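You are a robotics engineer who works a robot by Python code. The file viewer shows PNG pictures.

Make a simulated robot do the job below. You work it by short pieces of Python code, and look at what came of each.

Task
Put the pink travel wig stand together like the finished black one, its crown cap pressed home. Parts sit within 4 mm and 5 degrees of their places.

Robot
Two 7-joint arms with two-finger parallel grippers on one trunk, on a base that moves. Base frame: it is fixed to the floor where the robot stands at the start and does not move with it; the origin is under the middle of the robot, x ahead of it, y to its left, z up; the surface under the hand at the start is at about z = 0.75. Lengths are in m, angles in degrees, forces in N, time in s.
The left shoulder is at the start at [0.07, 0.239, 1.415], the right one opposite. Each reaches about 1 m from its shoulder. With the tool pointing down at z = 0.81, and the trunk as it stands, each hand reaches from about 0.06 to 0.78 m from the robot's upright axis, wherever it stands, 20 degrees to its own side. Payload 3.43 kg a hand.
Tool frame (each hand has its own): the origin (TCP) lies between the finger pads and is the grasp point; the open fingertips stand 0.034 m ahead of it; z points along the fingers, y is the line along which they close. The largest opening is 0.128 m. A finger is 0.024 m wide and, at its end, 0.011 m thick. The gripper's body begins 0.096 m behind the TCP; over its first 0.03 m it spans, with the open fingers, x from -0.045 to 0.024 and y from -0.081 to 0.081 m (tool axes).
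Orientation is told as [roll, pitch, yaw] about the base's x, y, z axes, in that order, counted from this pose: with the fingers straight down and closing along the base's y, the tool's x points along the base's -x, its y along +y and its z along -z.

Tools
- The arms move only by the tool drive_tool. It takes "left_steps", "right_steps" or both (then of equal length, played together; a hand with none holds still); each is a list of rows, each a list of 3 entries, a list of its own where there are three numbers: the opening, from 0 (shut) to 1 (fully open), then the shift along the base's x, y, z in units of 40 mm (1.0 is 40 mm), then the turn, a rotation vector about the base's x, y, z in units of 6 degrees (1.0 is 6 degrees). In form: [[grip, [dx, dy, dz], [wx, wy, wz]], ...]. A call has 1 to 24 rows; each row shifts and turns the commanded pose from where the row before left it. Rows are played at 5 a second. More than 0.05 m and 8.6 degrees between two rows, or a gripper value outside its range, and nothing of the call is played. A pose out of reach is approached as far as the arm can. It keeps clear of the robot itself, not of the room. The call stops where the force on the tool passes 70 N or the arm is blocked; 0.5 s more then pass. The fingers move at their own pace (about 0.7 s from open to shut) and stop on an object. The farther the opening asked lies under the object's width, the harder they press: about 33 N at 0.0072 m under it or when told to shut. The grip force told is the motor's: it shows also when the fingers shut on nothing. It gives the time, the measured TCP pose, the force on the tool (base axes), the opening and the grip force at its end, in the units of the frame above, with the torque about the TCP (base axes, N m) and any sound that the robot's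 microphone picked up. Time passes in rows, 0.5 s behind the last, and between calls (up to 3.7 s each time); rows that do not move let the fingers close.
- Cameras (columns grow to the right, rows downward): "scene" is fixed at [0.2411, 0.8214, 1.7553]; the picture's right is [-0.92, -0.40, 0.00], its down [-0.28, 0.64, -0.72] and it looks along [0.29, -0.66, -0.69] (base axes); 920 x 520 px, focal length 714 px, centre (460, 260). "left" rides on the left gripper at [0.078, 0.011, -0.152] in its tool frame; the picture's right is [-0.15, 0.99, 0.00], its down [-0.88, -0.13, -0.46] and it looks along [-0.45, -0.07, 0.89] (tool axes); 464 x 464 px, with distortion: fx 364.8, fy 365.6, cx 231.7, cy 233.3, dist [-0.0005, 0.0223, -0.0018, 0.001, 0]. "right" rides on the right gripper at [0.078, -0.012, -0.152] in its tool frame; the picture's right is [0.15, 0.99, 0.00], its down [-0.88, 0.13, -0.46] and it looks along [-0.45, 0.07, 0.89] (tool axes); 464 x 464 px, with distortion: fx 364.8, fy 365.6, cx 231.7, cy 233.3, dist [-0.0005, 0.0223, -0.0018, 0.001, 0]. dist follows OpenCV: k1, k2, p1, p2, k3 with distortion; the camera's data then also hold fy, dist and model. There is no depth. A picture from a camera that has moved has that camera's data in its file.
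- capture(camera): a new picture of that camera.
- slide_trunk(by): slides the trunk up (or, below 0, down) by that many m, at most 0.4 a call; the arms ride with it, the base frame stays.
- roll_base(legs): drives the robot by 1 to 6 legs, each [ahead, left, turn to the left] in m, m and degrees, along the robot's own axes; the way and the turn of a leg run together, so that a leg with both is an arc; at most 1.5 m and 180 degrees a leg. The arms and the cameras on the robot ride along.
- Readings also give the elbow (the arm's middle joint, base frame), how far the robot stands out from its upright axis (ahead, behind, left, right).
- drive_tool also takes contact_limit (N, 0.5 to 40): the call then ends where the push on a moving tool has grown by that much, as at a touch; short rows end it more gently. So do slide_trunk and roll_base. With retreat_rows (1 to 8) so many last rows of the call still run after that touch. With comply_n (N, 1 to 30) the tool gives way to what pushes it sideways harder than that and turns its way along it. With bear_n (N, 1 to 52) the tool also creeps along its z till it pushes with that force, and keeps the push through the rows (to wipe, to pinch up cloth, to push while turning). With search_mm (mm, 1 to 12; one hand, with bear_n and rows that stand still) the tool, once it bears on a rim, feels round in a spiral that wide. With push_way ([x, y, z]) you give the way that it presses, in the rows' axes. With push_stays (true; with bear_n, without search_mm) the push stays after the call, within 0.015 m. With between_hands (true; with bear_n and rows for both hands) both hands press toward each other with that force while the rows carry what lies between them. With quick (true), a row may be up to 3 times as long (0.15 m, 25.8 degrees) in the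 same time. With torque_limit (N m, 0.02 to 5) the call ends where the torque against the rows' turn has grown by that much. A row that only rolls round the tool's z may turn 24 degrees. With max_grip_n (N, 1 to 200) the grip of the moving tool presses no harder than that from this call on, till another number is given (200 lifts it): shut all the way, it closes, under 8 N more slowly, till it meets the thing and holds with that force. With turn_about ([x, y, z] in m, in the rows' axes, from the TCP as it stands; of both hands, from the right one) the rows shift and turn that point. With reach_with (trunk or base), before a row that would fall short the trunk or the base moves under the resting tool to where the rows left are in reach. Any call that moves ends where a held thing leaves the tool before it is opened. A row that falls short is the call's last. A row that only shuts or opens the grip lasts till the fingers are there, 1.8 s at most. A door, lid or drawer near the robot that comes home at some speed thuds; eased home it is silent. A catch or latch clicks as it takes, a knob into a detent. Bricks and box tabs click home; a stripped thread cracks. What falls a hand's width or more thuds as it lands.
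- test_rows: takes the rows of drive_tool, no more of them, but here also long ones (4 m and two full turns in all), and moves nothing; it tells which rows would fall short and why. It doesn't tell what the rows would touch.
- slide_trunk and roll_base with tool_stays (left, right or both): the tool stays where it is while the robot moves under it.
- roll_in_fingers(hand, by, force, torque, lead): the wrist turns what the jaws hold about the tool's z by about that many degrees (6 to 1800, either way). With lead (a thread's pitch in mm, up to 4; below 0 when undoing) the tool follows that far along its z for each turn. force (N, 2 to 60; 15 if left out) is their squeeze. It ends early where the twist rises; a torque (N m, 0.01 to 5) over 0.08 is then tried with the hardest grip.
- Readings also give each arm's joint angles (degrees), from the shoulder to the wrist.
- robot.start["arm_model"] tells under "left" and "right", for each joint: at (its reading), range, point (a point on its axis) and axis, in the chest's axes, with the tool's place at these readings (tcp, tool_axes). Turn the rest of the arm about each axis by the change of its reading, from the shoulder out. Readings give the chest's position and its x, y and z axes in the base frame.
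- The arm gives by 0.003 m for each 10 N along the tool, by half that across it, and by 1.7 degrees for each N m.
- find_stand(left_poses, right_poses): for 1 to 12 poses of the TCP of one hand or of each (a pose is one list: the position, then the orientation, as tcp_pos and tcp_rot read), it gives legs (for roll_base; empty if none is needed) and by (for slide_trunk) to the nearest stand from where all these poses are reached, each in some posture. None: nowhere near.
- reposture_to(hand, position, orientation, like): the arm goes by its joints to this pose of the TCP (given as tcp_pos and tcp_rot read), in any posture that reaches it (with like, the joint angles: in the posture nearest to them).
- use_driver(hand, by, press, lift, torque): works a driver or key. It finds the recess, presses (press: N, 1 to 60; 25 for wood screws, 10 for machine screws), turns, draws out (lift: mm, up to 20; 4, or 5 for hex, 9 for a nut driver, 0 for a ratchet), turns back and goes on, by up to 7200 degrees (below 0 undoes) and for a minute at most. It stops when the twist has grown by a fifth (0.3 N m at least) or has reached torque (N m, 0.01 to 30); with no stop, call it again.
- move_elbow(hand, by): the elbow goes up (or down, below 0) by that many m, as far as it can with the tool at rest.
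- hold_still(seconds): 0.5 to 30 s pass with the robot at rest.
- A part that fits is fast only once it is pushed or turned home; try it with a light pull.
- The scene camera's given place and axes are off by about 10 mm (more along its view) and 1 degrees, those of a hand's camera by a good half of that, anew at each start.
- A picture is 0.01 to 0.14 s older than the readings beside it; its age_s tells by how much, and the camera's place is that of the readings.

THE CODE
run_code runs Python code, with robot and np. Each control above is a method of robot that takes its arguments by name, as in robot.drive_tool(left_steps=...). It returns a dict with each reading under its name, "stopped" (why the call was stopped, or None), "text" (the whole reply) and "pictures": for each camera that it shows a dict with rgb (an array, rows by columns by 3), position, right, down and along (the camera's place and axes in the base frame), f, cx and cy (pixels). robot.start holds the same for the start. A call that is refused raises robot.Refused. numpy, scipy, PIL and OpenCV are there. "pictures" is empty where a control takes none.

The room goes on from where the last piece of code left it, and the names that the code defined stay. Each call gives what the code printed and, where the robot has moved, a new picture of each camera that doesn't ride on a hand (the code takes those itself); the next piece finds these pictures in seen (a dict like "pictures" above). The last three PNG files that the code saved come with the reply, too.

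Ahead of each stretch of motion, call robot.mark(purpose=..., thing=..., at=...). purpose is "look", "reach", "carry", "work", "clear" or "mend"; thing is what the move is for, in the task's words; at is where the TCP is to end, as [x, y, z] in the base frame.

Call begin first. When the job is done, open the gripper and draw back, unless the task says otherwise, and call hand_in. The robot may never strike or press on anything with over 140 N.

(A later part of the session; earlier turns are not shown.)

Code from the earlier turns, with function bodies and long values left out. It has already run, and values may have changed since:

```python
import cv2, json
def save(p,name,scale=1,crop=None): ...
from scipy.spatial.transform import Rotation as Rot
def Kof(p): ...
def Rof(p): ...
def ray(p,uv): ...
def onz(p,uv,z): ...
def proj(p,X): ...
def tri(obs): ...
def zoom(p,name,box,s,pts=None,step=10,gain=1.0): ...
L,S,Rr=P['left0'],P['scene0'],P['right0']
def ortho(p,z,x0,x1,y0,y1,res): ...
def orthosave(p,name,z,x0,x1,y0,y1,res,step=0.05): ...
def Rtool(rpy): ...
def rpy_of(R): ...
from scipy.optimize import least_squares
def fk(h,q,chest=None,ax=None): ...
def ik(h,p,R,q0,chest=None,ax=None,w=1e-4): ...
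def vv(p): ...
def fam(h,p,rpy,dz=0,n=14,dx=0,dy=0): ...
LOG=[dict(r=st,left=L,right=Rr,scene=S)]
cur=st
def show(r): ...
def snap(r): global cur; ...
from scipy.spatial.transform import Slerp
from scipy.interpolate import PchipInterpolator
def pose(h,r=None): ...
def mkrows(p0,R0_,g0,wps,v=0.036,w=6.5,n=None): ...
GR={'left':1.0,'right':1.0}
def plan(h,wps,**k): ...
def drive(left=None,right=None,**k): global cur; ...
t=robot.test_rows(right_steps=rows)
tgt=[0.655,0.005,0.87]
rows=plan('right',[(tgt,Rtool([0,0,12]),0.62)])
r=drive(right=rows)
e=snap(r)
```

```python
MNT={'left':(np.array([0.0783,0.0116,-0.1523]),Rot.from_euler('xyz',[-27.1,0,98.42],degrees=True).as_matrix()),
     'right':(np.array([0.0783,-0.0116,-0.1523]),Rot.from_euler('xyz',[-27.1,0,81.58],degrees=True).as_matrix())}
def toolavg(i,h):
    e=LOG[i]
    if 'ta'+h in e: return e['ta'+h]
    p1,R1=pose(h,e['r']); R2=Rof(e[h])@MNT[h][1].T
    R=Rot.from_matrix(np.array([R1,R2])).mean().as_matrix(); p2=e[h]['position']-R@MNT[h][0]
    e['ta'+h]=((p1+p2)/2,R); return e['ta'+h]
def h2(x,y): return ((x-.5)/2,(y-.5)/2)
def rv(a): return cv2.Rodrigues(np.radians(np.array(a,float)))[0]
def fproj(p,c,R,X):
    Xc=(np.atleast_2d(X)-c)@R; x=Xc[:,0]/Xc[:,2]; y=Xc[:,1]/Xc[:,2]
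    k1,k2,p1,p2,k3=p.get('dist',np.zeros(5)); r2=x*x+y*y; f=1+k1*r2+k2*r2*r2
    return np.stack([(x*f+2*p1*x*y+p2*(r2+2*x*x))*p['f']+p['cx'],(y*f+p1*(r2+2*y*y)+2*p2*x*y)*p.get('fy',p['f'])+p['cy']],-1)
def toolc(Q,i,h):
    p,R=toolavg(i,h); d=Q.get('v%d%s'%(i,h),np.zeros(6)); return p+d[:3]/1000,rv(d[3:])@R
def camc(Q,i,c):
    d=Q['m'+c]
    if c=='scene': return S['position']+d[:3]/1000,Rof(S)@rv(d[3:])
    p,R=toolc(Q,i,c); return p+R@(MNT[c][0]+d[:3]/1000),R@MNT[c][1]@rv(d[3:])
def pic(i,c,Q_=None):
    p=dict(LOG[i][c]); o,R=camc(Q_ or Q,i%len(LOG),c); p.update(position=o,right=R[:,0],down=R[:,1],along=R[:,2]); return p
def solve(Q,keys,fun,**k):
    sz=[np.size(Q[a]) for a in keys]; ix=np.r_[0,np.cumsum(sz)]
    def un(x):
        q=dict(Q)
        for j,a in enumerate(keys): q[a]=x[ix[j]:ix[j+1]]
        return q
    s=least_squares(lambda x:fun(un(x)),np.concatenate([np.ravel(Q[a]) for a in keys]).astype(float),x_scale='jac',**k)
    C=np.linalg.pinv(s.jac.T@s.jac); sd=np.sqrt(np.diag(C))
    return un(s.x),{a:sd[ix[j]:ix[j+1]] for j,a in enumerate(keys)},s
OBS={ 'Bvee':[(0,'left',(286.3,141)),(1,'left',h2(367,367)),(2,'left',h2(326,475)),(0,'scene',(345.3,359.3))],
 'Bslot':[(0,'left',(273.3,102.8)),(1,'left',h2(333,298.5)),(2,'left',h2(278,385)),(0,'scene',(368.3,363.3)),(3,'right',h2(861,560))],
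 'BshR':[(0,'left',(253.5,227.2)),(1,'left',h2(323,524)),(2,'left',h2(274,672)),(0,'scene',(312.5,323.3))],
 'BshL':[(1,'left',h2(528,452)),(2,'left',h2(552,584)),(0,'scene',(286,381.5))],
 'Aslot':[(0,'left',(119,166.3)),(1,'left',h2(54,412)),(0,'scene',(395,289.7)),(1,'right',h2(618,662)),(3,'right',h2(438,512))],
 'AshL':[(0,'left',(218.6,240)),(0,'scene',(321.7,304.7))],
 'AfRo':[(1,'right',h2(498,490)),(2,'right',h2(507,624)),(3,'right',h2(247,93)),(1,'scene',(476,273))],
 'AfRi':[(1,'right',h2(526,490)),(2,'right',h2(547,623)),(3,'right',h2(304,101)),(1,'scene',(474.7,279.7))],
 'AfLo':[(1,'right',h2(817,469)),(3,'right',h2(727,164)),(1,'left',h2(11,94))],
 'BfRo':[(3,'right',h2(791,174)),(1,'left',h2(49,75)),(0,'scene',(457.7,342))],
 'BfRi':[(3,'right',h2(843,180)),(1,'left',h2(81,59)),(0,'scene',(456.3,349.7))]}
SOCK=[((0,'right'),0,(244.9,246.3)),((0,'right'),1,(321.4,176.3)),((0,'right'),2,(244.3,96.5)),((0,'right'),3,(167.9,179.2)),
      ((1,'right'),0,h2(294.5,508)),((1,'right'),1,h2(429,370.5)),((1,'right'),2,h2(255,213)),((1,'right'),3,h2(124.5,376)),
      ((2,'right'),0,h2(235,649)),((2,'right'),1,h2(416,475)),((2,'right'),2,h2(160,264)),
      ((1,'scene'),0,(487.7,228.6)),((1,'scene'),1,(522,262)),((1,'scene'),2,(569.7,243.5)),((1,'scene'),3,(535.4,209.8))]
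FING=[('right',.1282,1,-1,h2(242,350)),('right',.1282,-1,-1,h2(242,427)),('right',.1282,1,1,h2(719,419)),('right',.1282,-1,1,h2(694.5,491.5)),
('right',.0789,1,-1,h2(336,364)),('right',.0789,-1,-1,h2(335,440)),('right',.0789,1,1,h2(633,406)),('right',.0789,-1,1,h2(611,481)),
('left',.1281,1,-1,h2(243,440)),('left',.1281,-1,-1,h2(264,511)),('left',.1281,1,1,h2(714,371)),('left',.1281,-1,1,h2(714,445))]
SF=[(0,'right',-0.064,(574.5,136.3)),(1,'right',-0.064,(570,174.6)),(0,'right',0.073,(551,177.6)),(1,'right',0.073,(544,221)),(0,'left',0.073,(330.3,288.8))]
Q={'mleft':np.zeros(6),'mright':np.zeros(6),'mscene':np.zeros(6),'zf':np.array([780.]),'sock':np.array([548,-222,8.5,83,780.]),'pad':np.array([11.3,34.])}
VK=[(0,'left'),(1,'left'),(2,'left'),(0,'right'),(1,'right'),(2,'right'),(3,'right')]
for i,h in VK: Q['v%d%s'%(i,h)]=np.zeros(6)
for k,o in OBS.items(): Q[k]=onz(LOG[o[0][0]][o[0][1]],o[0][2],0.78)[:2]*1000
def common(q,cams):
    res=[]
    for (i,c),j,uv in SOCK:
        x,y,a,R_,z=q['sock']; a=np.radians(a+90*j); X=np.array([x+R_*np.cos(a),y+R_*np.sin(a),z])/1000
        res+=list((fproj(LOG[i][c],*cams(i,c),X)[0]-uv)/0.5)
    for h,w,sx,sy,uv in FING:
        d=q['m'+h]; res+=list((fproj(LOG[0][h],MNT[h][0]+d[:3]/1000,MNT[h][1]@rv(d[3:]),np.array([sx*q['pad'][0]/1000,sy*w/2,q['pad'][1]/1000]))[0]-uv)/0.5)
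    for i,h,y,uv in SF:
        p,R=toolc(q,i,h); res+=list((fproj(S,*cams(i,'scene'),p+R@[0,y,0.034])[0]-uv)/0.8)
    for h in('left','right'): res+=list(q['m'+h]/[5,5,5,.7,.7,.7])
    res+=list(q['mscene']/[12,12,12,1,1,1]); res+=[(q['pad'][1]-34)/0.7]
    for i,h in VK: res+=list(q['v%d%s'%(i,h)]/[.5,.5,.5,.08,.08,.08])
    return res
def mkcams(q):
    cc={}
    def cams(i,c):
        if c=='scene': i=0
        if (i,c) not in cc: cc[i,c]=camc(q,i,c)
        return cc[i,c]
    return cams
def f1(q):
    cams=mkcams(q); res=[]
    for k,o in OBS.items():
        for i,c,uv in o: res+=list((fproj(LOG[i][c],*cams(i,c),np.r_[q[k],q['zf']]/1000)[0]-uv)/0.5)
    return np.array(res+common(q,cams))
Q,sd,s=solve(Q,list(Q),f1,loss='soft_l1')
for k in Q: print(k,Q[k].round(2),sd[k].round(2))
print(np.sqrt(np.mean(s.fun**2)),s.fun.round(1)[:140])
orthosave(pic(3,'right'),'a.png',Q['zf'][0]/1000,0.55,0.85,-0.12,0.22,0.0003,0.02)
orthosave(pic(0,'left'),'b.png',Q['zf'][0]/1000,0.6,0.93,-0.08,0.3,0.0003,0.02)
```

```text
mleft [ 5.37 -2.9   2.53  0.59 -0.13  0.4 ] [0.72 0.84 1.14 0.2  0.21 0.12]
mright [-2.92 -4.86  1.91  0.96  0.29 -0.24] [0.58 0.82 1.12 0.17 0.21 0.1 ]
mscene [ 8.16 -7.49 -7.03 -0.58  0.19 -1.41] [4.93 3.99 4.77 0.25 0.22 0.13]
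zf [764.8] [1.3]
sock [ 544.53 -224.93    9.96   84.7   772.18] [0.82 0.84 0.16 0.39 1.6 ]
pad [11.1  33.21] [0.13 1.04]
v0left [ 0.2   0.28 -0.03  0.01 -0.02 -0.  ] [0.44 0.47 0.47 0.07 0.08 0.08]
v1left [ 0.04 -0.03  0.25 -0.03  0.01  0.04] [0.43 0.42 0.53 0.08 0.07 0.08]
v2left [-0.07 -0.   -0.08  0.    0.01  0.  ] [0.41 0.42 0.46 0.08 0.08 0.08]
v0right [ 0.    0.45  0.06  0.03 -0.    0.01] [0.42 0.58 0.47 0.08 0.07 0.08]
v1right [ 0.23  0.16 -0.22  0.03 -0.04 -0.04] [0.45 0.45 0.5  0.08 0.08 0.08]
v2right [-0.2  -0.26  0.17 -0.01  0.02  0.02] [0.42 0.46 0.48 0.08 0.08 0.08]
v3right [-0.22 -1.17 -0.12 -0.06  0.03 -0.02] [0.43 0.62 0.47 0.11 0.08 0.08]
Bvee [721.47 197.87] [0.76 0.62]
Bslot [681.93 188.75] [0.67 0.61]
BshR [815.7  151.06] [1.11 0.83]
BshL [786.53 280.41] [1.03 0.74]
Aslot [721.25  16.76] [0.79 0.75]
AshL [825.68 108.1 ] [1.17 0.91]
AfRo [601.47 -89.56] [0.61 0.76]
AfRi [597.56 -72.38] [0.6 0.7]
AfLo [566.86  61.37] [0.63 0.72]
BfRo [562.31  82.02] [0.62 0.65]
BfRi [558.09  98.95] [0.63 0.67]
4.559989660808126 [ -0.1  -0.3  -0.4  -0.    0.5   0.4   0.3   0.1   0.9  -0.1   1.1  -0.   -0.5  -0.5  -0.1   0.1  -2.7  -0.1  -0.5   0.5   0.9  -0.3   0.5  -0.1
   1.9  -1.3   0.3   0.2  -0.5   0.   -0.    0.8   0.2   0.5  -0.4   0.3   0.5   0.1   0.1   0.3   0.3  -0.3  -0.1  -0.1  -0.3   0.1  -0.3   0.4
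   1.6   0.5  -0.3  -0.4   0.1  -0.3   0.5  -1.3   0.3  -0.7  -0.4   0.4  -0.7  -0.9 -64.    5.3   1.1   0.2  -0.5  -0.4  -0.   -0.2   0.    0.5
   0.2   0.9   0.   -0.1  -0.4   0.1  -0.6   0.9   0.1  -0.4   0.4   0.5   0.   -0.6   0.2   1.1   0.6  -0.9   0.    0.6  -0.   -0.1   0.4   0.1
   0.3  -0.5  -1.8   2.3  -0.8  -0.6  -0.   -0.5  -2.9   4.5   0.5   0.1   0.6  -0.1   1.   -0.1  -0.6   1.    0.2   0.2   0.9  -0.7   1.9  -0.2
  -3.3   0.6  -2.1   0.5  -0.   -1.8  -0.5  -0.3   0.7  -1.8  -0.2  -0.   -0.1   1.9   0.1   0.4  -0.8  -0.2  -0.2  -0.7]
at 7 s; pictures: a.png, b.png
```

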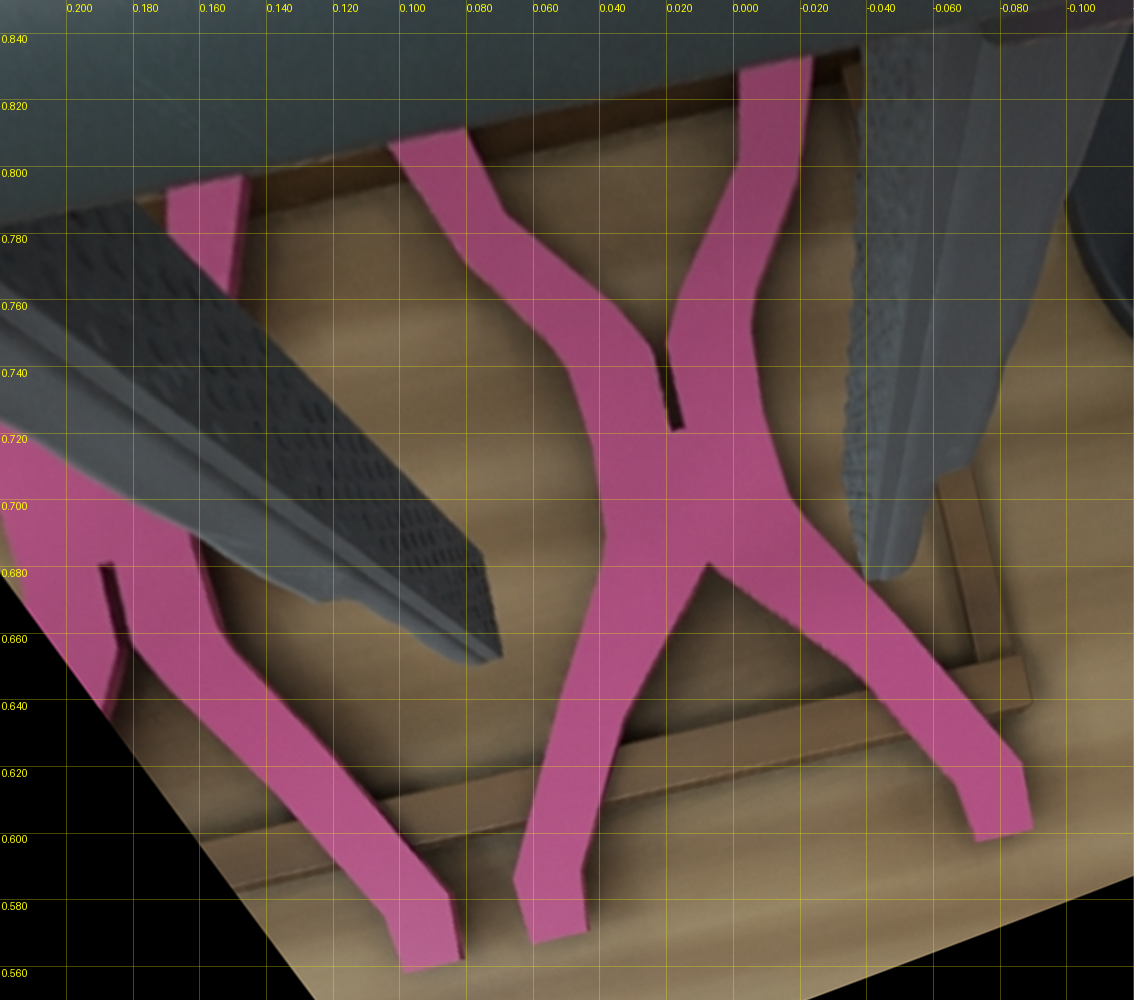

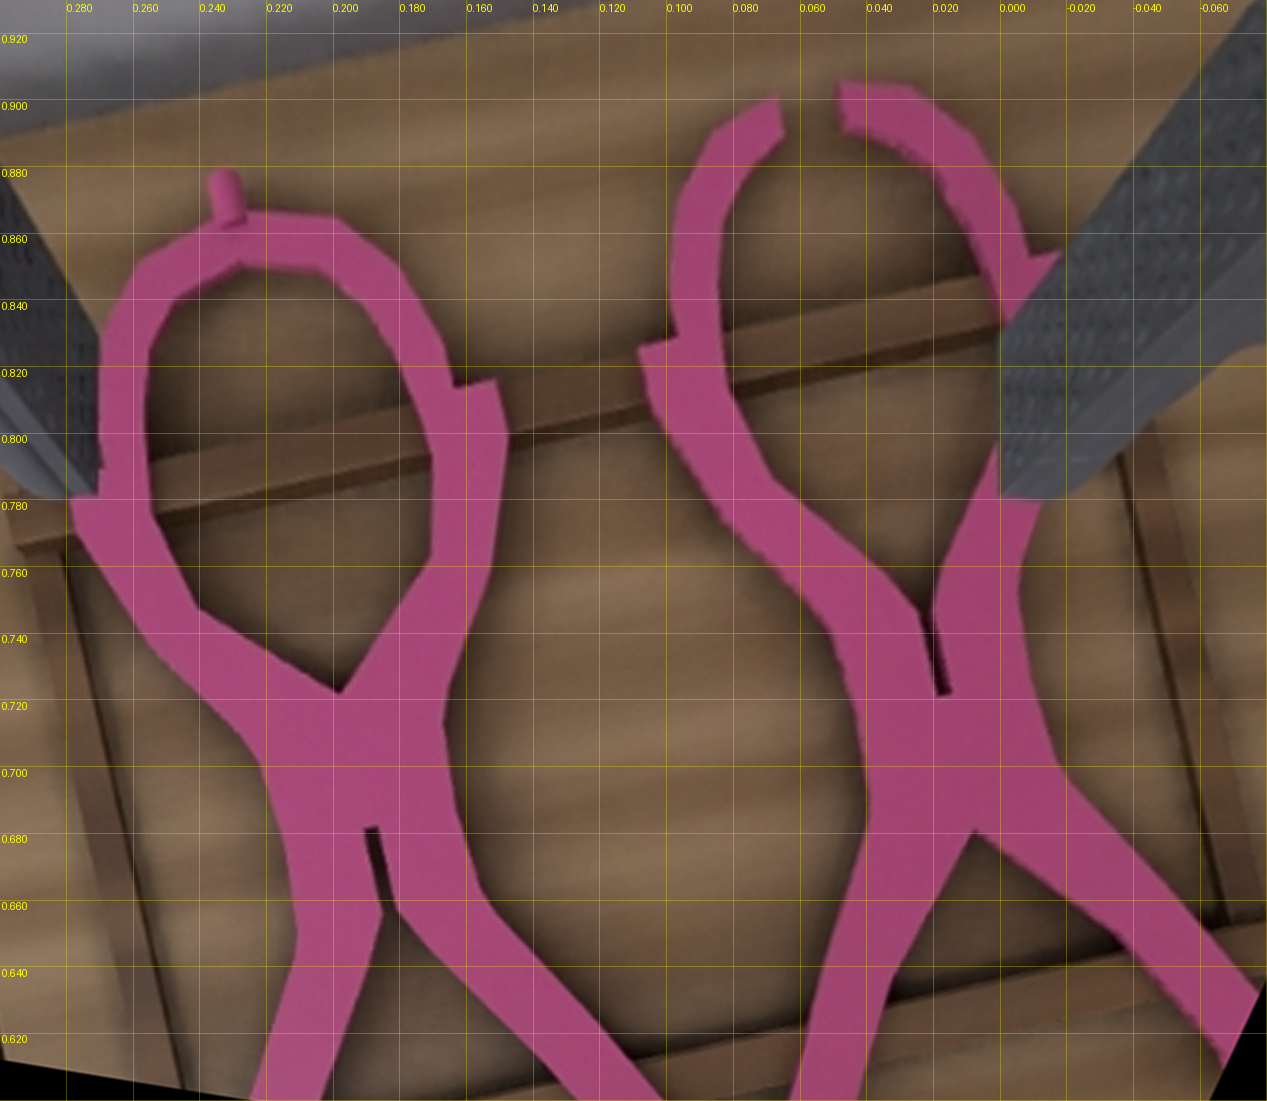

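```python
OBS['AfLo']=OBS['AfLo'][1:]
from scipy.ndimage import map_coordinates, gaussian_filter1d
def loc(px,o,a=12.9,x1=930,y1=300):
    a=np.radians(a);d=np.array([x1-px[1]*.3-o[0],y1-px[0]*.3-o[1]]); return [d@[np.cos(a),np.sin(a)],abs(d@[-np.sin(a),np.cos(a)])]
outer=[[-140.5,77.4],[-120.5,77.4]]+[loc(p,Q['Bslot']) for p in[(497,915),(481,885),(457,815),(443,725),(447,690),(490,570),(508,435),(497,378),(454,387),(444,345),(400,265),(335,217)]]+[[188.5,0]]
legin=[[-140.5,59.8],[-120.5,59.8],loc((625,720),Q['Aslot'],x1=850,y1=220)]
headin=[loc(p,Q['Bslot']) for p in[(430,558),(431,455),(405,370),(362,298),(315,264)]]+[[176,0]]
print(np.round(outer,1),np.round(legin,1),np.round(headin,1))
Q.update(outer=np.ravel(outer),legin=np.ravel(legin),headin=np.ravel(headin),misc=np.array([41.,25.,2.3,40,11,-40,10.]),th=np.array([4.]),
  pA=np.r_[Q['Aslot'],12.9],pB=np.r_[Q['Bslot'],12.9],disc=np.array([90.,754,748]),ring=np.array([582.,-410,66,54,760]))
def segs(q,which):
    o=q['outer'].reshape(-1,2).copy();o[-1,1]=0;l=q['legin'].reshape(-1,2);hi=q['headin'].reshape(-1,2).copy();hi[-1,1]=0;vee,sl,sw,a1,a2,b1,b2=q['misc']
    if which=='A': ch=[np.vstack([[-vee,0],l[::-1],o[:-1]]),np.vstack([hi[-2::-1],[a1,a2],[sl,sw]])]
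    else: ch=[np.vstack([[-sl,sw],[b1,b2],l[::-1],o]),np.vstack([hi[::-1],[vee,0]])]
    a=np.vstack([c[:-1] for c in ch]);b=np.vstack([c[1:] for c in ch]);m=np.array([1,-1])
    return np.vstack([a,b*m]),np.vstack([b,a*m])   # outward normal = (-dw, ds)
def flatT(q,w):
    x,y,a=q['p'+w]; return np.array([x,y,q['zf'][0]-q['th'][0]/2])/1000,rv([0,0,a])
def samples(q,w,step=3.):
    a,b=segs(q,w);I=[];T=[]
    for j in range(len(a)):
        Ln=np.linalg.norm(b[j]-a[j]);n=max(2,int((Ln-4)/step))
        for t in np.linspace(2.2/Ln,1-2.2/Ln,n): I.append(j);T.append(t)
    return np.array(I),np.array(T)
def silh(p,cam,X1,X2,Tn,Nn):
    u1=fproj(p,*cam,X1);u2=fproj(p,*cam,X2);Xm=(X1+X2)/2;um=fproj(p,*cam,Xm)
    t=fproj(p,*cam,Xm+Tn*1e-4)-um;n=np.stack([-t[:,1],t[:,0]],-1);n/=np.linalg.norm(n,axis=1)[:,None]
    n*=np.sign(np.sum(n*(fproj(p,*cam,Xm+Nn*1e-4)-um),1))[:,None]
    return np.where((np.sum((u1-u2)*n,1)>0)[:,None],u1,u2),n
def framesil(q,w,T_,p,cam,I,T):
    a,b=segs(q,w);d=(b-a)[I];X=(a[I]+d*T[:,None])/1000;d=d/np.linalg.norm(d,axis=1)[:,None]
    o,R=T_;W=o+X@R[:,:2].T;hz=R[:,2]*q['th'][0]/2000
    return silh(p,cam,W+hz,W-hz,d@R[:,:2].T,np.stack([-d[:,1],d[:,0]],-1)@R[:,:2].T)
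def cylsil(x,y,R_,z1,z2,p,cam,A,sg=1):
    N=np.stack([np.cos(A),np.sin(A),0*A],-1);Tn=np.stack([-np.sin(A),np.cos(A),0*A],-1)
    return silh(p,cam,(np.array([x,y,z1])+R_*N)/1000,(np.array([x,y,z2])+R_*N)/1000,Tn,N*sg)
def pk(p):
    a=p['rgb'].astype(float); return (a[...,0]*.5+a[...,2]*.5-a[...,1])
def findedge(p,u,n,rng=3.):
    im=pk(p);ts=np.arange(-rng-2,rng+2.01,.1);pts=u[:,None]+n[:,None]*ts[None,:,None]
    v=map_coordinates(im,[pts[...,1],pts[...,0]],order=1,mode='nearest');H,W=im.shape
    E=np.zeros_like(u);ok=np.zeros(len(u),bool)
    for j in range(len(u)):
        if not(4<u[j,0]<W-5 and 4<u[j,1]<H-5): continue
        g=-gaussian_filter1d(v[j],6,order=1);k=20+np.argmax(g[20:-20]);hi,lo=v[j,k-20],v[j,k+20]
        if hi<25 or lo>12 or hi-lo<22 or k in(20,len(ts)-21): continue
        t=ts[k-20]+np.sum(np.clip((v[j,k-20:k+21]-lo)/(hi-lo),0,1))*.1-.05
        E[j]=u[j]+n[j]*t;ok[j]=True
    return E,ok
def model(q,name,p,cam,sm):
    if name in'AB': return framesil(q,name,flatT(q,name),p,cam,*sm)
    if name=='disc': return cylsil(*q['sock'][:2],*q['disc'],p,cam,sm[0])
    r_=q['ring']
    if name=='ringo': return cylsil(r_[0],r_[1],r_[2],r_[4],q['disc'][2],p,cam,sm[0])
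    if name=='ringi': return cylsil(r_[0],r_[1],r_[3],r_[4],q['disc'][2],p,cam,sm[0],-1)
VIEWS=[(i,c,n) for i,c in VK+[(0,'scene'),(3,'scene')] for n in('A','B','disc','ringo','ringi') if not(c=='left' and len(n)>1)]
def collect(q,rng):
    cams=mkcams(q);D=[]
    for i,c,nm in VIEWS:
        sm=samples(q,nm,6. if c=='scene' else 3.5) if nm in'AB' else (np.linspace(0,2*np.pi,80,endpoint=False),)
        u,n=model(q,nm,LOG[i][c],cams(i,c),sm);E,ok=findedge(LOG[i][c],u,n,rng)
        if ok.sum()>4: D.append((i,c,nm,tuple(a[ok] for a in sm),E[ok]))
    return D
Q0={k:np.array(v) for k,v in Q.items()}
def f2(q,verbose=False):
    cams=mkcams(q);res=[]
    for i,c,nm,sm,E in D:
        u,n=model(q,nm,LOG[i][c],cams(i,c),sm);d=np.sum((E-u)*n,1)-q['bias'][int(c=='scene')];res.append(d/0.5)
        if verbose: print(i,c,nm,len(d),d.mean().round(2),d.std().round(2))
    for k in('outer','legin','headin','misc'): res.append((q[k]-Q0[k])/3)
    res.append((q['th']-4)/.5);res.append(q['bias']/.3)
    return np.concatenate(res+[common(q,cams)])
Q['bias']=np.zeros(2)
def KEYS(): return ['mleft','mright','mscene','zf','sock','pad','outer','legin','headin','misc','th','pA','pB','disc','ring','bias']+['v%d%s'%a for a in VK]
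import time;t0=time.time()
for rng in(4,2.):
    D=collect(Q,rng);Q,sd,s=solve(Q,KEYS(),f2,loss='soft_l1',max_nfev=7)
print(time.time()-t0);f2(Q,True)
for k in KEYS(): print(k,Q[k].round(2),sd[k].round(2) if len(sd[k])<7 else '')
def overlay(i,c,names,fn,box=None,s=2):
    p=LOG[i][c];pts=np.vstack([model(Q,nm,p,camc(Q,i,c),samples(Q,nm,5) if nm in'AB' else (np.linspace(0,6.28,60),))[0] for nm in names])
    zoom(p,fn,box or (0,0,464,464),s,pts,step=20)
overlay(3,'right',['A','B','disc'],'a.png');overlay(0,'left',['A','B'],'b.png')
```

```text
[[-140.5   77.4]
 [-120.5   77.4]
 [ -34.2   31. ]
 [ -24.4   28.3]
 [  -2.3   26. ]
 [  25.    27.9]
 [  34.9   31.4]
 [  67.1   52.1]
 [ 105.4   66.4]
 [ 122.8   67. ]
 [ 123.1   53.8]
 [ 136.    53.7]
 [ 162.4   46.2]
 [ 180.8   30.4]
 [ 188.5    0. ]] [[-140.5   59.8]
 [-120.5   59.8]
 [ -81.5   34.8]] [[ 74.7  35.3]
 [104.7  42.5]
 [131.3  40.6]
 [155.3  32.8]
 [168.3  21.4]
 [176.    0. ]]
9.315721988677979
0 left A 248 0.06 0.21
0 left B 267 -0.01 0.22
1 left A 146 -0.0 0.24
1 left B 304 0.04 0.17
2 left A 31 0.08 0.3
2 left B 258 0.04 0.28
0 right A 108 -0.09 0.33
0 right disc 77 -0.01 0.13
0 right ringo 63 0.08 0.28
0 right ringi 58 -0.13 0.32
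1 right A 167 -0.02 0.24
1 right B 25 -0.25 0.27
1 right disc 66 0.02 0.1
1 right ringo 20 -0.07 0.42
1 right ringi 27 -0.04 0.33
2 right A 50 0.07 0.35
2 right disc 55 0.02 0.14
3 right A 234 -0.04 0.29
3 right B 92 -0.24 0.44
0 scene A 98 0.06 0.31
0 scene B 185 0.02 0.26
0 scene disc 27 0.01 0.29
0 scene ringo 69 -0.16 0.38
0 scene ringi 70 0.05 0.37
3 scene A 93 -0.01 0.29
3 scene B 76 0.07 0.27
3 scene disc 77 -0.12 0.26
3 scene ringo 77 -0.17 0.37
3 scene ringi 75 0.08 0.35
mleft [ 5.34 -2.93  2.93  0.58 -0.13  0.35] [0.39 0.36 0.76 0.09 0.09 0.09]
mright [-2.89 -4.96  2.21  0.94  0.31 -0.17] [0.31 0.34 0.77 0.07 0.08 0.07]
mscene [ 8.02 -7.11 -6.45 -0.56  0.19 -1.41] [1.74 1.22 1.74 0.06 0.08 0.06]
zf [764.98] [0.81]
sock [ 544.4  -225.03    9.88   84.74  771.55] [0.41 0.4  0.16 0.25 0.95]
pad [11.1  33.52] [0.14 0.7 ]
outer [-140.52   77.2  -119.03   78.18  -33.32   31.3   -27.07   28.23   -0.11   26.15   25.3    28.09   35.03   31.69   67.04   52.24  105.     66.34
  122.33   66.2   122.21   53.76  136.58   53.29  161.89   45.18  180.22   30.06  189.36    0.  ] 
legin [-140.53   60.18 -122.27   58.02  -80.65   35.18] [0.27 0.19 0.47 0.22 0.57 0.33]
headin [ 74.92  35.88 104.81  42.92 131.48  39.73 154.57  32.75 167.32  21.32 173.69  -0.  ] 
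misc [ 40.27  25.41   2.02  40.69  10.26 -40.5    9.62] 
th [3.22] [0.14]
pA [721.38  16.85  12.94] [0.42 0.32 0.07]
pB [682.02 188.72  12.93] [0.42 0.31 0.07]
disc [ 89.61 753.94 747.4 ] [0.16 0.83 0.85]
ring [ 581.04 -406.92   65.43   53.93  760.41] [0.57 0.61 0.16 0.13 0.88]
bias [-0.    0.01] [0.07 0.04]
v0left [ 0.02  0.14 -0.73 -0.01 -0.04  0.07] [0.32 0.33 0.39 0.06 0.07 0.08]
v1left [ 0.16  0.13 -0.16  0.02 -0.02  0.13] [0.36 0.34 0.39 0.06 0.06 0.09]
v2left [ 0.14 -0.02 -0.11 -0.   -0.02  0.11] [0.33 0.33 0.37 0.06 0.07 0.09]
v0right [-0.21  0.09 -0.07  0.04  0.01  0.02] [0.38 0.39 0.33 0.07 0.07 0.05]
v1right [ 0.05  0.26 -0.24  0.13 -0.05 -0.08] [0.34 0.39 0.33 0.08 0.07 0.06]
v2right [ 0.06 -0.15 -0.1   0.08 -0.01 -0.04] [0.31 0.34 0.34 0.08 0.07 0.06]
v3right [-0.13 -1.36 -0.31  0.   -0.08  0.09] [0.31 0.34 0.36 0.07 0.09 0.06]
at 7 s; pictures: a.png, b.png
```

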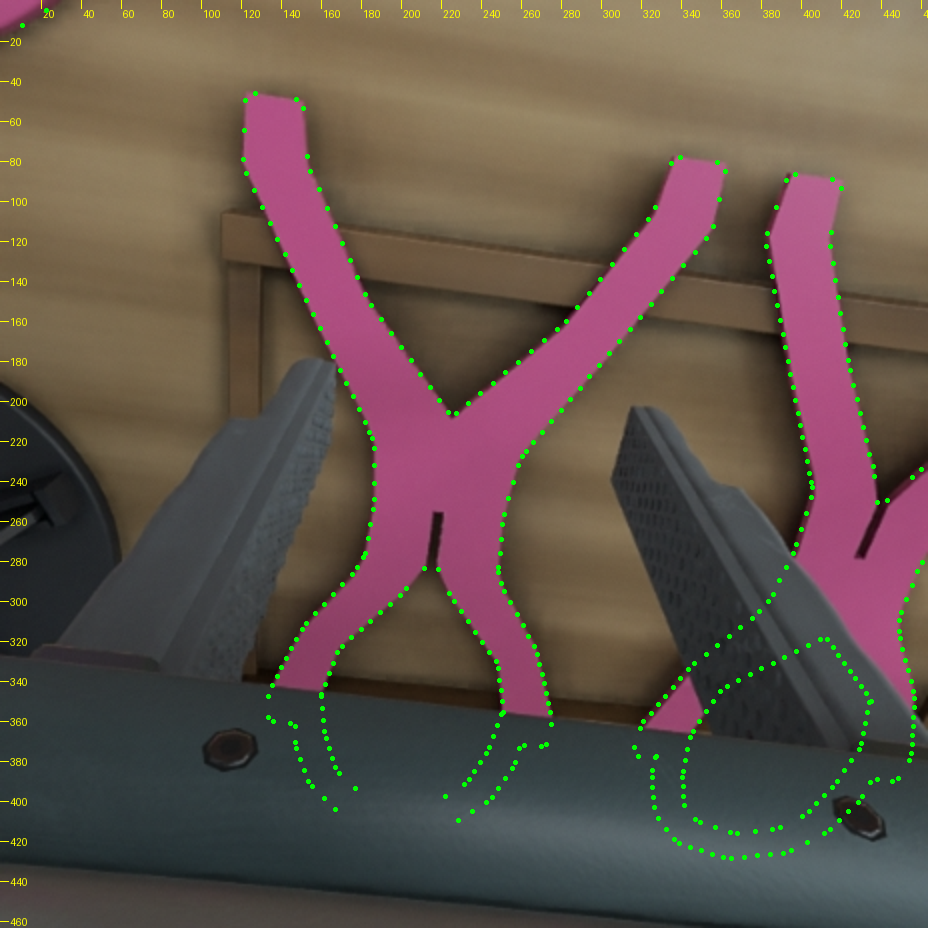

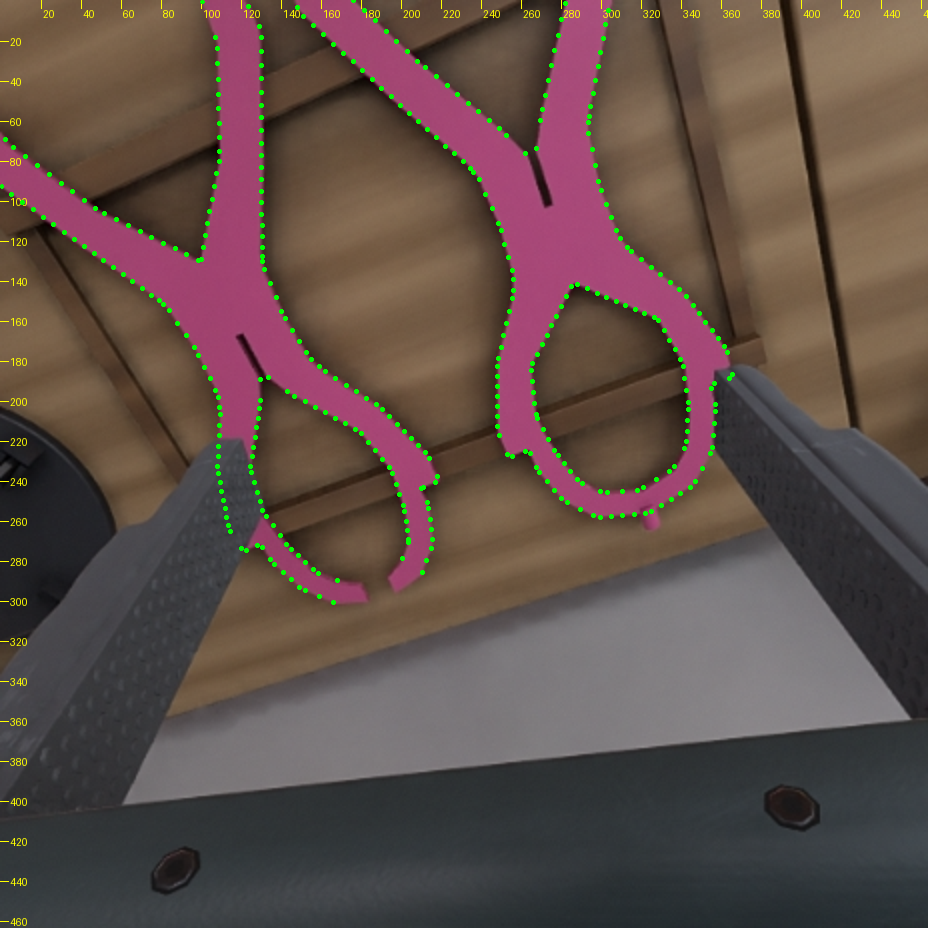

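```python
def est(h,i=-1): return toolc(Q,i%len(LOG),h)
def plan(h,wps,**k):
    p,R=est(h) if LOG[-1]['r'] is cur else pose(h); return mkrows(p,R,GR[h],wps,**k)
tgt=[0.7214,0.0169,0.812]
rows=plan('right',[([0.705,0.014,0.845],Rtool([0,0,12.7]),0.62),(tgt,Rtool([0,0,12.94]),0.62)],v=0.025)
print(robot.test_rows(right_steps=rows+[[0.62,[0,0,-0.7],[0,0,0]]])['text'])
robot.mark(purpose='reach',thing='open-topped pink frame',at=[0.7214,0.0169,0.786])
r=drive(right=rows)
e=snap(r); save(e['right'],'r.png',2)
def addview(i,h,names,rngs=(4,2.),keys=None):
    global Q,D
    VK.append((i,h));Q['v%d%s'%(i,h)]=np.zeros(6)
    for n in names: VIEWS.append((i,h,n))
    for rng in rngs:
        D=collect(Q,rng);Q,sd,s=solve(Q,KEYS(),f2,loss='soft_l1',max_nfev=6)
    for k in['mleft','mright','zf','sock','pad','th','pA','pB','disc','v%d%s'%(i,h)]: print(k,Q[k].round(2),sd[k].round(2))
    p,R=toolc(Q,i,h);print('est',p,rpy_of(R))
addview(4,'right',['A'])
zoom(LOG[2]['left'],'a.png',(110,240,290,390),6)
```

```text
every row is in reach
t 8.5 stopped None
  left [0.6853, 0.2627, 0.8706] [0.0, 0.0, 0.2] F [-0.7, -0.3, 0.2] T [-0.03, -0.01, 0.0] w 0.1281 0.0 
     q [55.8, 15.8, -50.7, 69.7, 48.5, -101.0, 38.0] elb [0.3998, 0.4489, 1.0648] 0.347
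  right [0.7234, 0.0173, 0.8133] [0.0, 0.1, 12.7] F [0.0, 0.0, 0.7] T [0.0, 0.01, -0.01] w 0.0789 0.0 
     q [62.0, 7.5, -64.0, 46.9, 55.2, -85.5, 21.7] elb [0.4288, -0.1505, 1.0967] -0.243
  [-0.0241, 0.1176, -0.1] [-0.0217, 0.1159, 1.2844] [0.0052, 0.0003, 1.0] {"right joints allow a turn about the tool's z of": [160.0, -190.0]}
log 4
mleft [ 6.03 -3.23  3.21  0.4  -0.02  0.27] [0.42 0.34 0.77 0.08 0.08 0.08]
mright [-2.55 -5.3   2.42  0.82  0.39 -0.15] [0.29 0.3  0.76 0.07 0.07 0.07]
zf [765.24] [0.81]
sock [ 544.38 -224.84    9.88   84.57  772.66] [0.41 0.39 0.16 0.25 0.95]
pad [11.12 33.55] [0.15 0.71]
th [2.99] [0.14]
pA [721.68  16.87  12.9 ] [0.4  0.28 0.07]
pB [682.24 188.79  12.94] [0.41 0.29 0.07]
disc [ 89.32 755.11 749.07] [0.15 0.84 0.85]
v4right [-0.39  0.14 -0.12 -0.01 -0.02 -0.01] [0.33 0.3  0.34 0.08 0.08 0.05]
est [0.7242 0.0174 0.8134] [ 0.0174  0.069  12.7038]
at 8 s; pictures: scene, r.png, a.png
```

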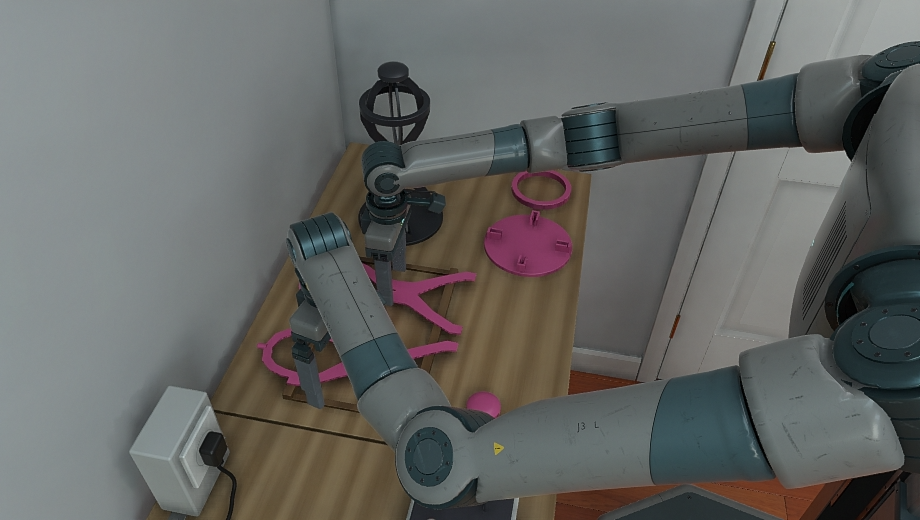

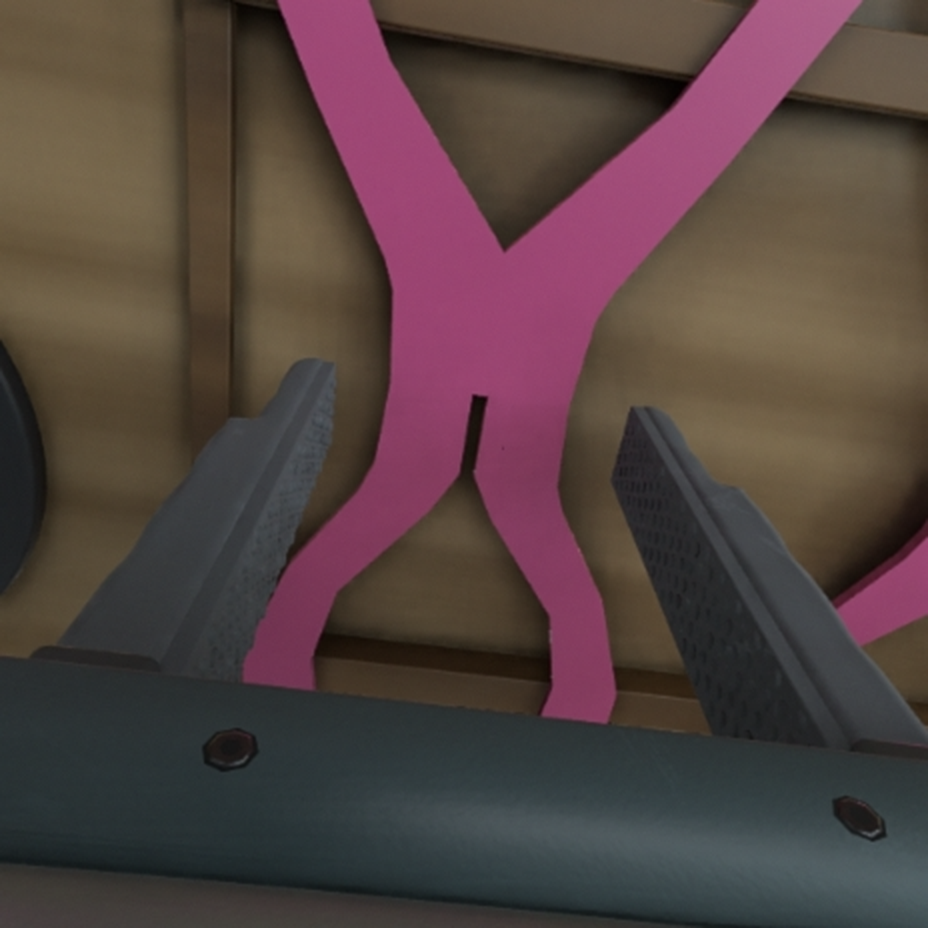

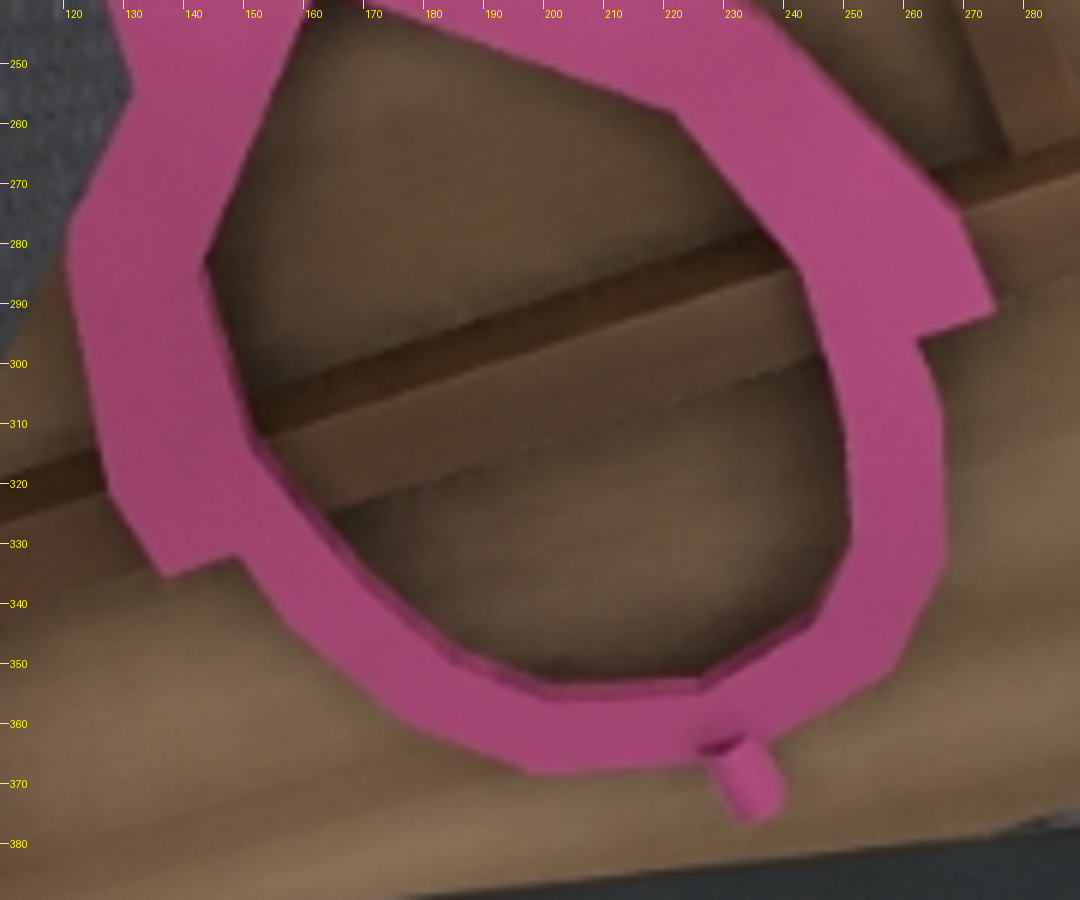

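```python
tgt=[0.7219,0.0169,0.7868]
rows=plan('right',[(tgt,Rtool([0,0,12.9]),0.55)],n=4)
r=drive(right=rows,contact_limit=8)
e=snap(r); save(e['right'],'r.png',2)
addview(5,'right',['A'])
```

```text
t 10.6 stopped None
  left [0.6853, 0.2627, 0.8706] [0.0, 0.0, 0.2] F [-0.2, -0.1, -0.5] T [0.04, 0.04, 0.01] w 0.1281 0.1 
     q [55.8, 15.8, -50.7, 69.7, 48.5, -101.0, 38.0] elb [0.4, 0.4478, 1.0684] 0.346
  right [0.7212, 0.0173, 0.7878] [0.1, 0.1, 13.2] F [0.1, 0.2, 0.1] T [-0.03, 0.01, 0.01] w 0.0723 0.0 
     q [60.6, 6.5, -64.2, 44.0, 54.4, -82.9, 19.9] elb [0.4243, -0.1425, 1.0852] -0.234
  [-0.0241, 0.1176, -0.1] [-0.0218, 0.1159, 1.2844] [0.0051, 0.0003, 1.0] {"right joints allow a turn about the tool's z of": [160.0, -190.0]}
log 5
mleft [ 6.12 -3.23  3.19  0.39 -0.01  0.26] [0.43 0.34 0.76 0.09 0.08 0.08]
mright [-2.49 -5.43  2.51  0.79  0.42 -0.17] [0.28 0.29 0.76 0.07 0.07 0.07]
zf [765.42] [0.8]
sock [ 544.39 -224.64    9.9    84.53  772.83] [0.4  0.4  0.16 0.25 0.94]
pad [11.13 33.57] [0.15 0.7 ]
th [2.85] [0.13]
pA [721.51  17.02  12.91] [0.37 0.29 0.07]
pB [682.06 188.85  12.95] [0.39 0.3  0.07]
disc [ 89.25 755.26 749.28] [0.15 0.83 0.84]
v5right [ 0.2  -1.04 -0.55  0.02 -0.05  0.04] [0.3  0.32 0.37 0.08 0.08 0.05]
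est [0.7209 0.017  0.7878] [ 0.0379  0.0465 13.2584]
at 11 s; pictures: scene, r.png
```

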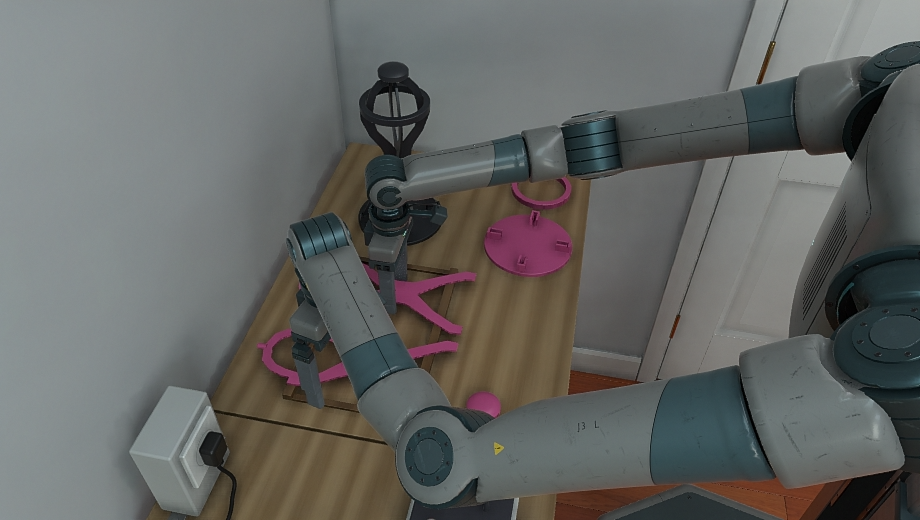

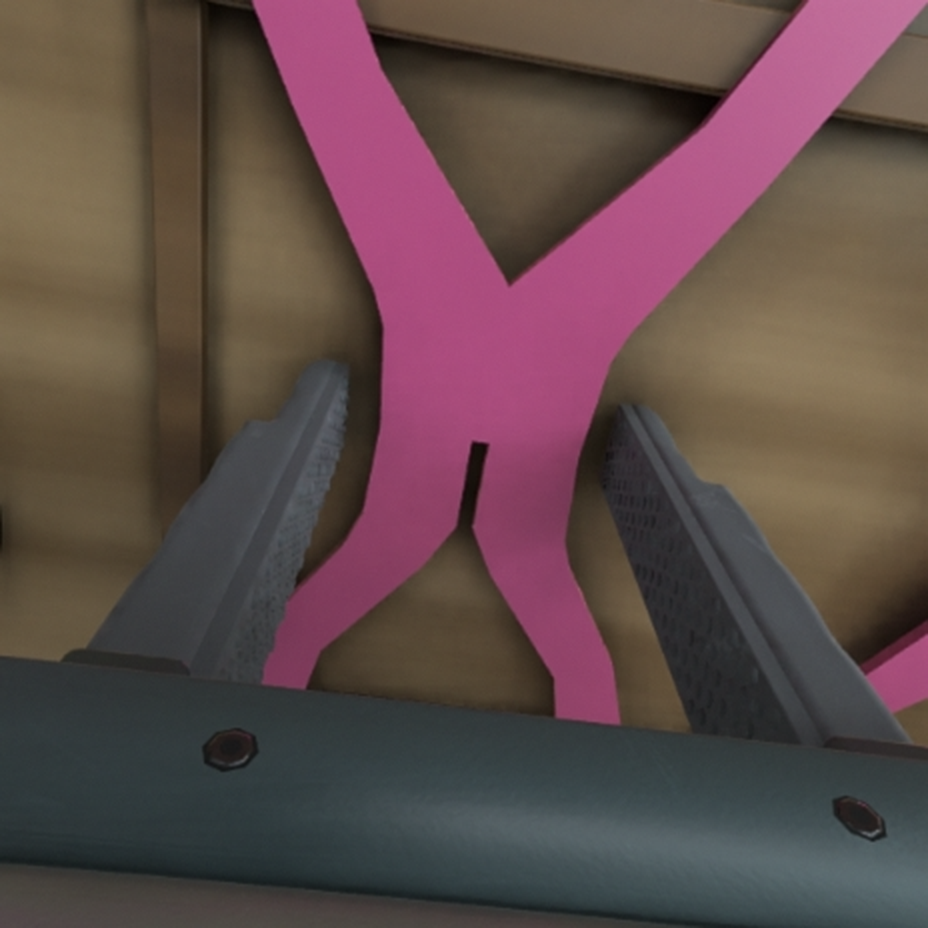

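```python
r=drive(right=[[0.0,[0,0,0],[0,0,0]]])
e=snap(r)
def inhand(w,views,T0,rngs=(5,2.5,2),prior=(3,3,3,3,3,3),mask=None,h=None):
    x=np.zeros(6)
    def Tw(x,i):
        p,R=toolc(Q,i,h); return p+R@(T0[0]+x[:3]/1000),R@rv(x[3:])@T0[1]
    for rng in rngs:
        DD=[]
        for i,c in views:
            sm=samples(Q,w,2.5);cam=camc(Q,i,c);u,n=framesil(Q,w,Tw(x,i),LOG[i][c],cam,*sm);E,ok=findedge(LOG[i][c],u,n,rng)
            if mask is not None: ok&=mask(i,c,u)
            DD.append((i,c,cam,tuple(a[ok] for a in sm),E[ok]))
        def f(x):
            res=[x/np.array(prior)]
            for i,c,cam,sm,E in DD:
                u,n=framesil(Q,w,Tw(x,i),LOG[i][c],cam,*sm);res.append(np.sum((E-u)*n,1)/.4)
            return np.concatenate(res)
        s=least_squares(f,x,loss='cauchy');x=s.x
    print('inhand',x.round(2),np.sqrt(np.diag(np.linalg.inv(s.jac.T@s.jac))).round(2),len(s.fun),(np.median(abs(s.fun))*.4).round(2))
    return T0[0]+x[:3]/1000,rv(x[3:])@T0[1]
TN=(np.array([0,0,0.024]),np.diag([-1.,1,-1]))
inhand('A',[(5,'right')],TN,h='right');TA=inhand('A',[(6,'right')],TN,h='right')
save(e['right'],'r.png',2)
def goal(T,yaw,lift):
    Rf=rv([0,0,yaw])@rv([0,-90,0]); of=np.array([Q['sock'][0],Q['sock'][1],Q['disc'][1]-Q['outer'][0]])/1000+[0,0,lift]
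    R=Rf@T[1].T; return of-R@T[0],R
pg,Rg=goal(TA,Q['sock'][2],0.05);print(pg,rpy_of(Rg))
rows=plan('right',[([0.718,0.016,0.82],Rtool([0,0,13]),0),([0.63,-0.04,0.94],Rtool([0,-45,12]),0),([0.545,-0.19,0.965],Rtool([0,-83,10]),0),(pg,Rg,0)],w=6)
print(len(rows),robot.test_rows(right_steps=rows)['text'])
```

```text
t 11.7 stopped None
  left [0.6853, 0.2625, 0.8707] [0.0, 0.0, 0.1] F [-0.6, 0.6, 0.8] T [-0.02, 0.02, 0.01] w 0.1281 0.0 
     q [55.8, 15.8, -50.7, 69.7, 48.5, -101.0, 38.0] elb [0.3998, 0.4482, 1.0677] 0.347
  right [0.7209, 0.0168, 0.788] [-0.1, -0.2, 13.1] F [1.4, 0.2, -0.3] T [-0.05, -0.01, 0.0] w 0.0527 32.9 
     q [60.4, 6.8, -64.1, 44.8, 54.3, -82.8, 20.2] elb [0.4211, -0.1441, 1.0875] -0.235
  [-0.0241, 0.1176, -0.1] [-0.0218, 0.1158, 1.2844] [0.0051, 0.0002, 1.0] {'left_mean force': [0.07, -0.05, -0.06], 'right_mean force': [0.02, -0.1, -0.09], "right joints allow a turn about the tool's z of": [160.0, -190.0]}
log 6
inhand [-0.3  -0.16 -1.06  0.4   0.2   0.37] [0.08 0.03 0.2  0.31 0.14 0.03] 235 0.2
inhand [-0.44 -0.16 -1.36  0.38  0.04  0.35] [0.09 0.04 0.23 0.34 0.15 0.03] 213 0.22
[ 0.5221 -0.2285  0.945 ] [-96.0304 -89.6506 106.3043]
19 every row is in reach
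at 12 s; pictures: scene, r.png
```

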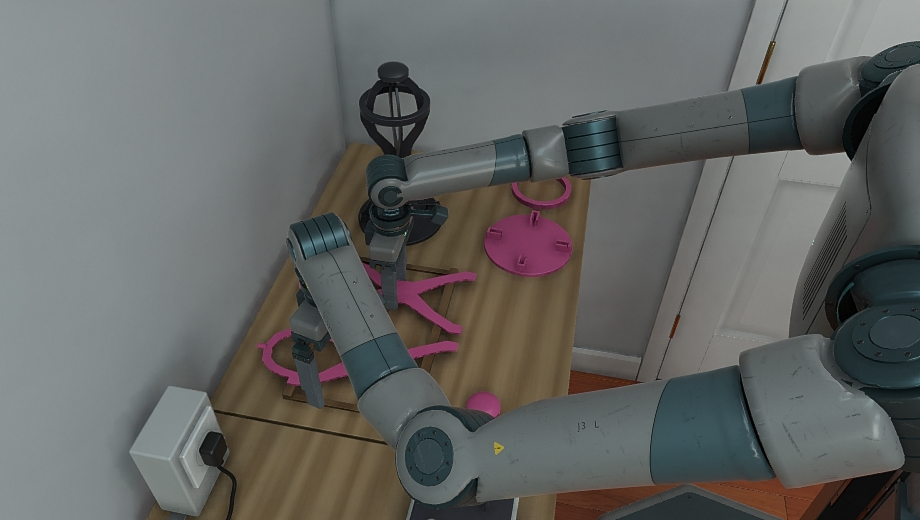

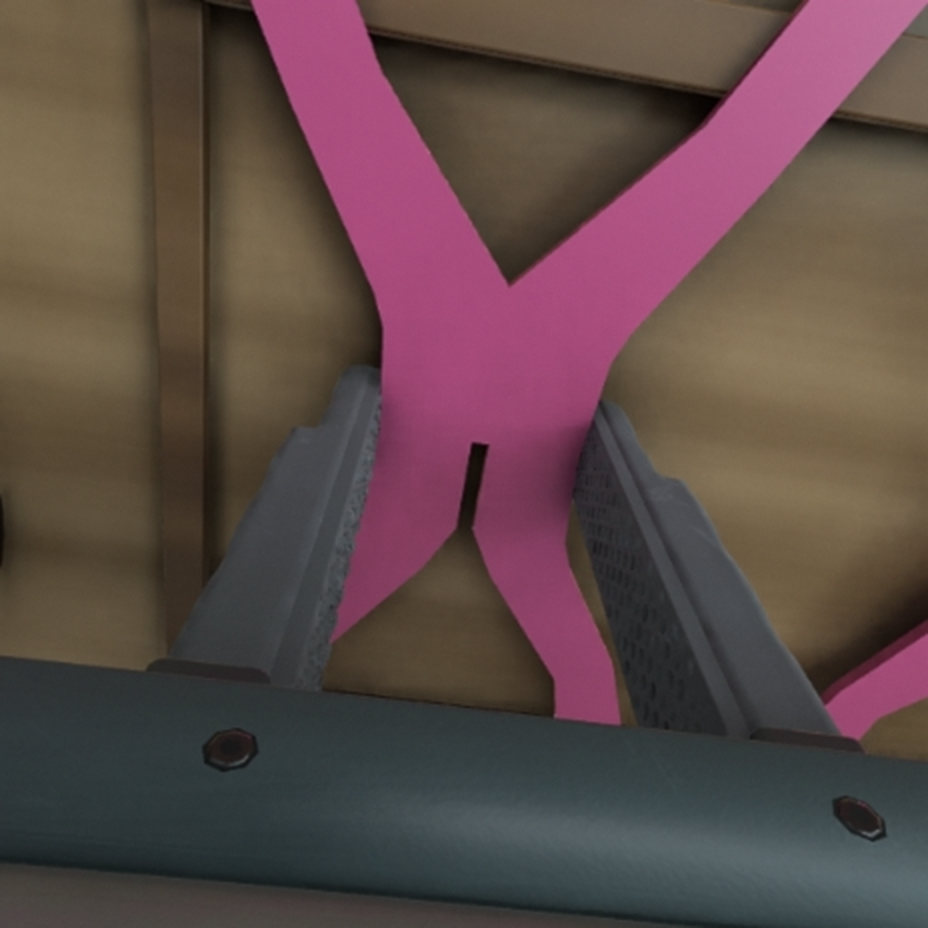

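```python
robot.mark(purpose='carry',thing='open-topped pink frame',at=[0.522,-0.2285,0.895])
rest=rows[8:]
r=drive(right=rows[:8])
e=snap(r); TA1=inhand('A',[(7,'right')],TN,h='right');save(e['right'],'r.png',2)
```

```text
t 13.9 stopped None
  left [0.6855, 0.2623, 0.8706] [0.1, 0.0, 0.2] F [-0.4, -1.0, -0.7] T [-0.01, -0.01, -0.02] w 0.1281 0.1 
     q [55.9, 15.7, -50.7, 69.5, 48.6, -101.0, 37.9] elb [0.4027, 0.4466, 1.0658] 0.345
  right [0.6515, -0.0202, 0.9261] [-0.1, -34.5, 12.0] F [0.2, 0.6, -0.7] T [-0.01, 0.01, 0.01] w 0.0526 32.8 
     q [52.2, 33.6, -63.3, 108.4, 34.1, -80.5, 51.6] elb [0.3461, -0.3353, 1.0656] -0.405
  [-0.0241, 0.1176, -0.0] [-0.0218, 0.1158, 1.2849] [0.0047, -0.0002, 1.0] {"right joints allow a turn about the tool's z of": [180.0, -280.0]}
log 7
inhand [-0.41 -0.19 -1.16  0.31  0.01  0.32] [0.08 0.03 0.2  0.29 0.12 0.03] 211 0.11
at 14 s; pictures: scene, r.png
```

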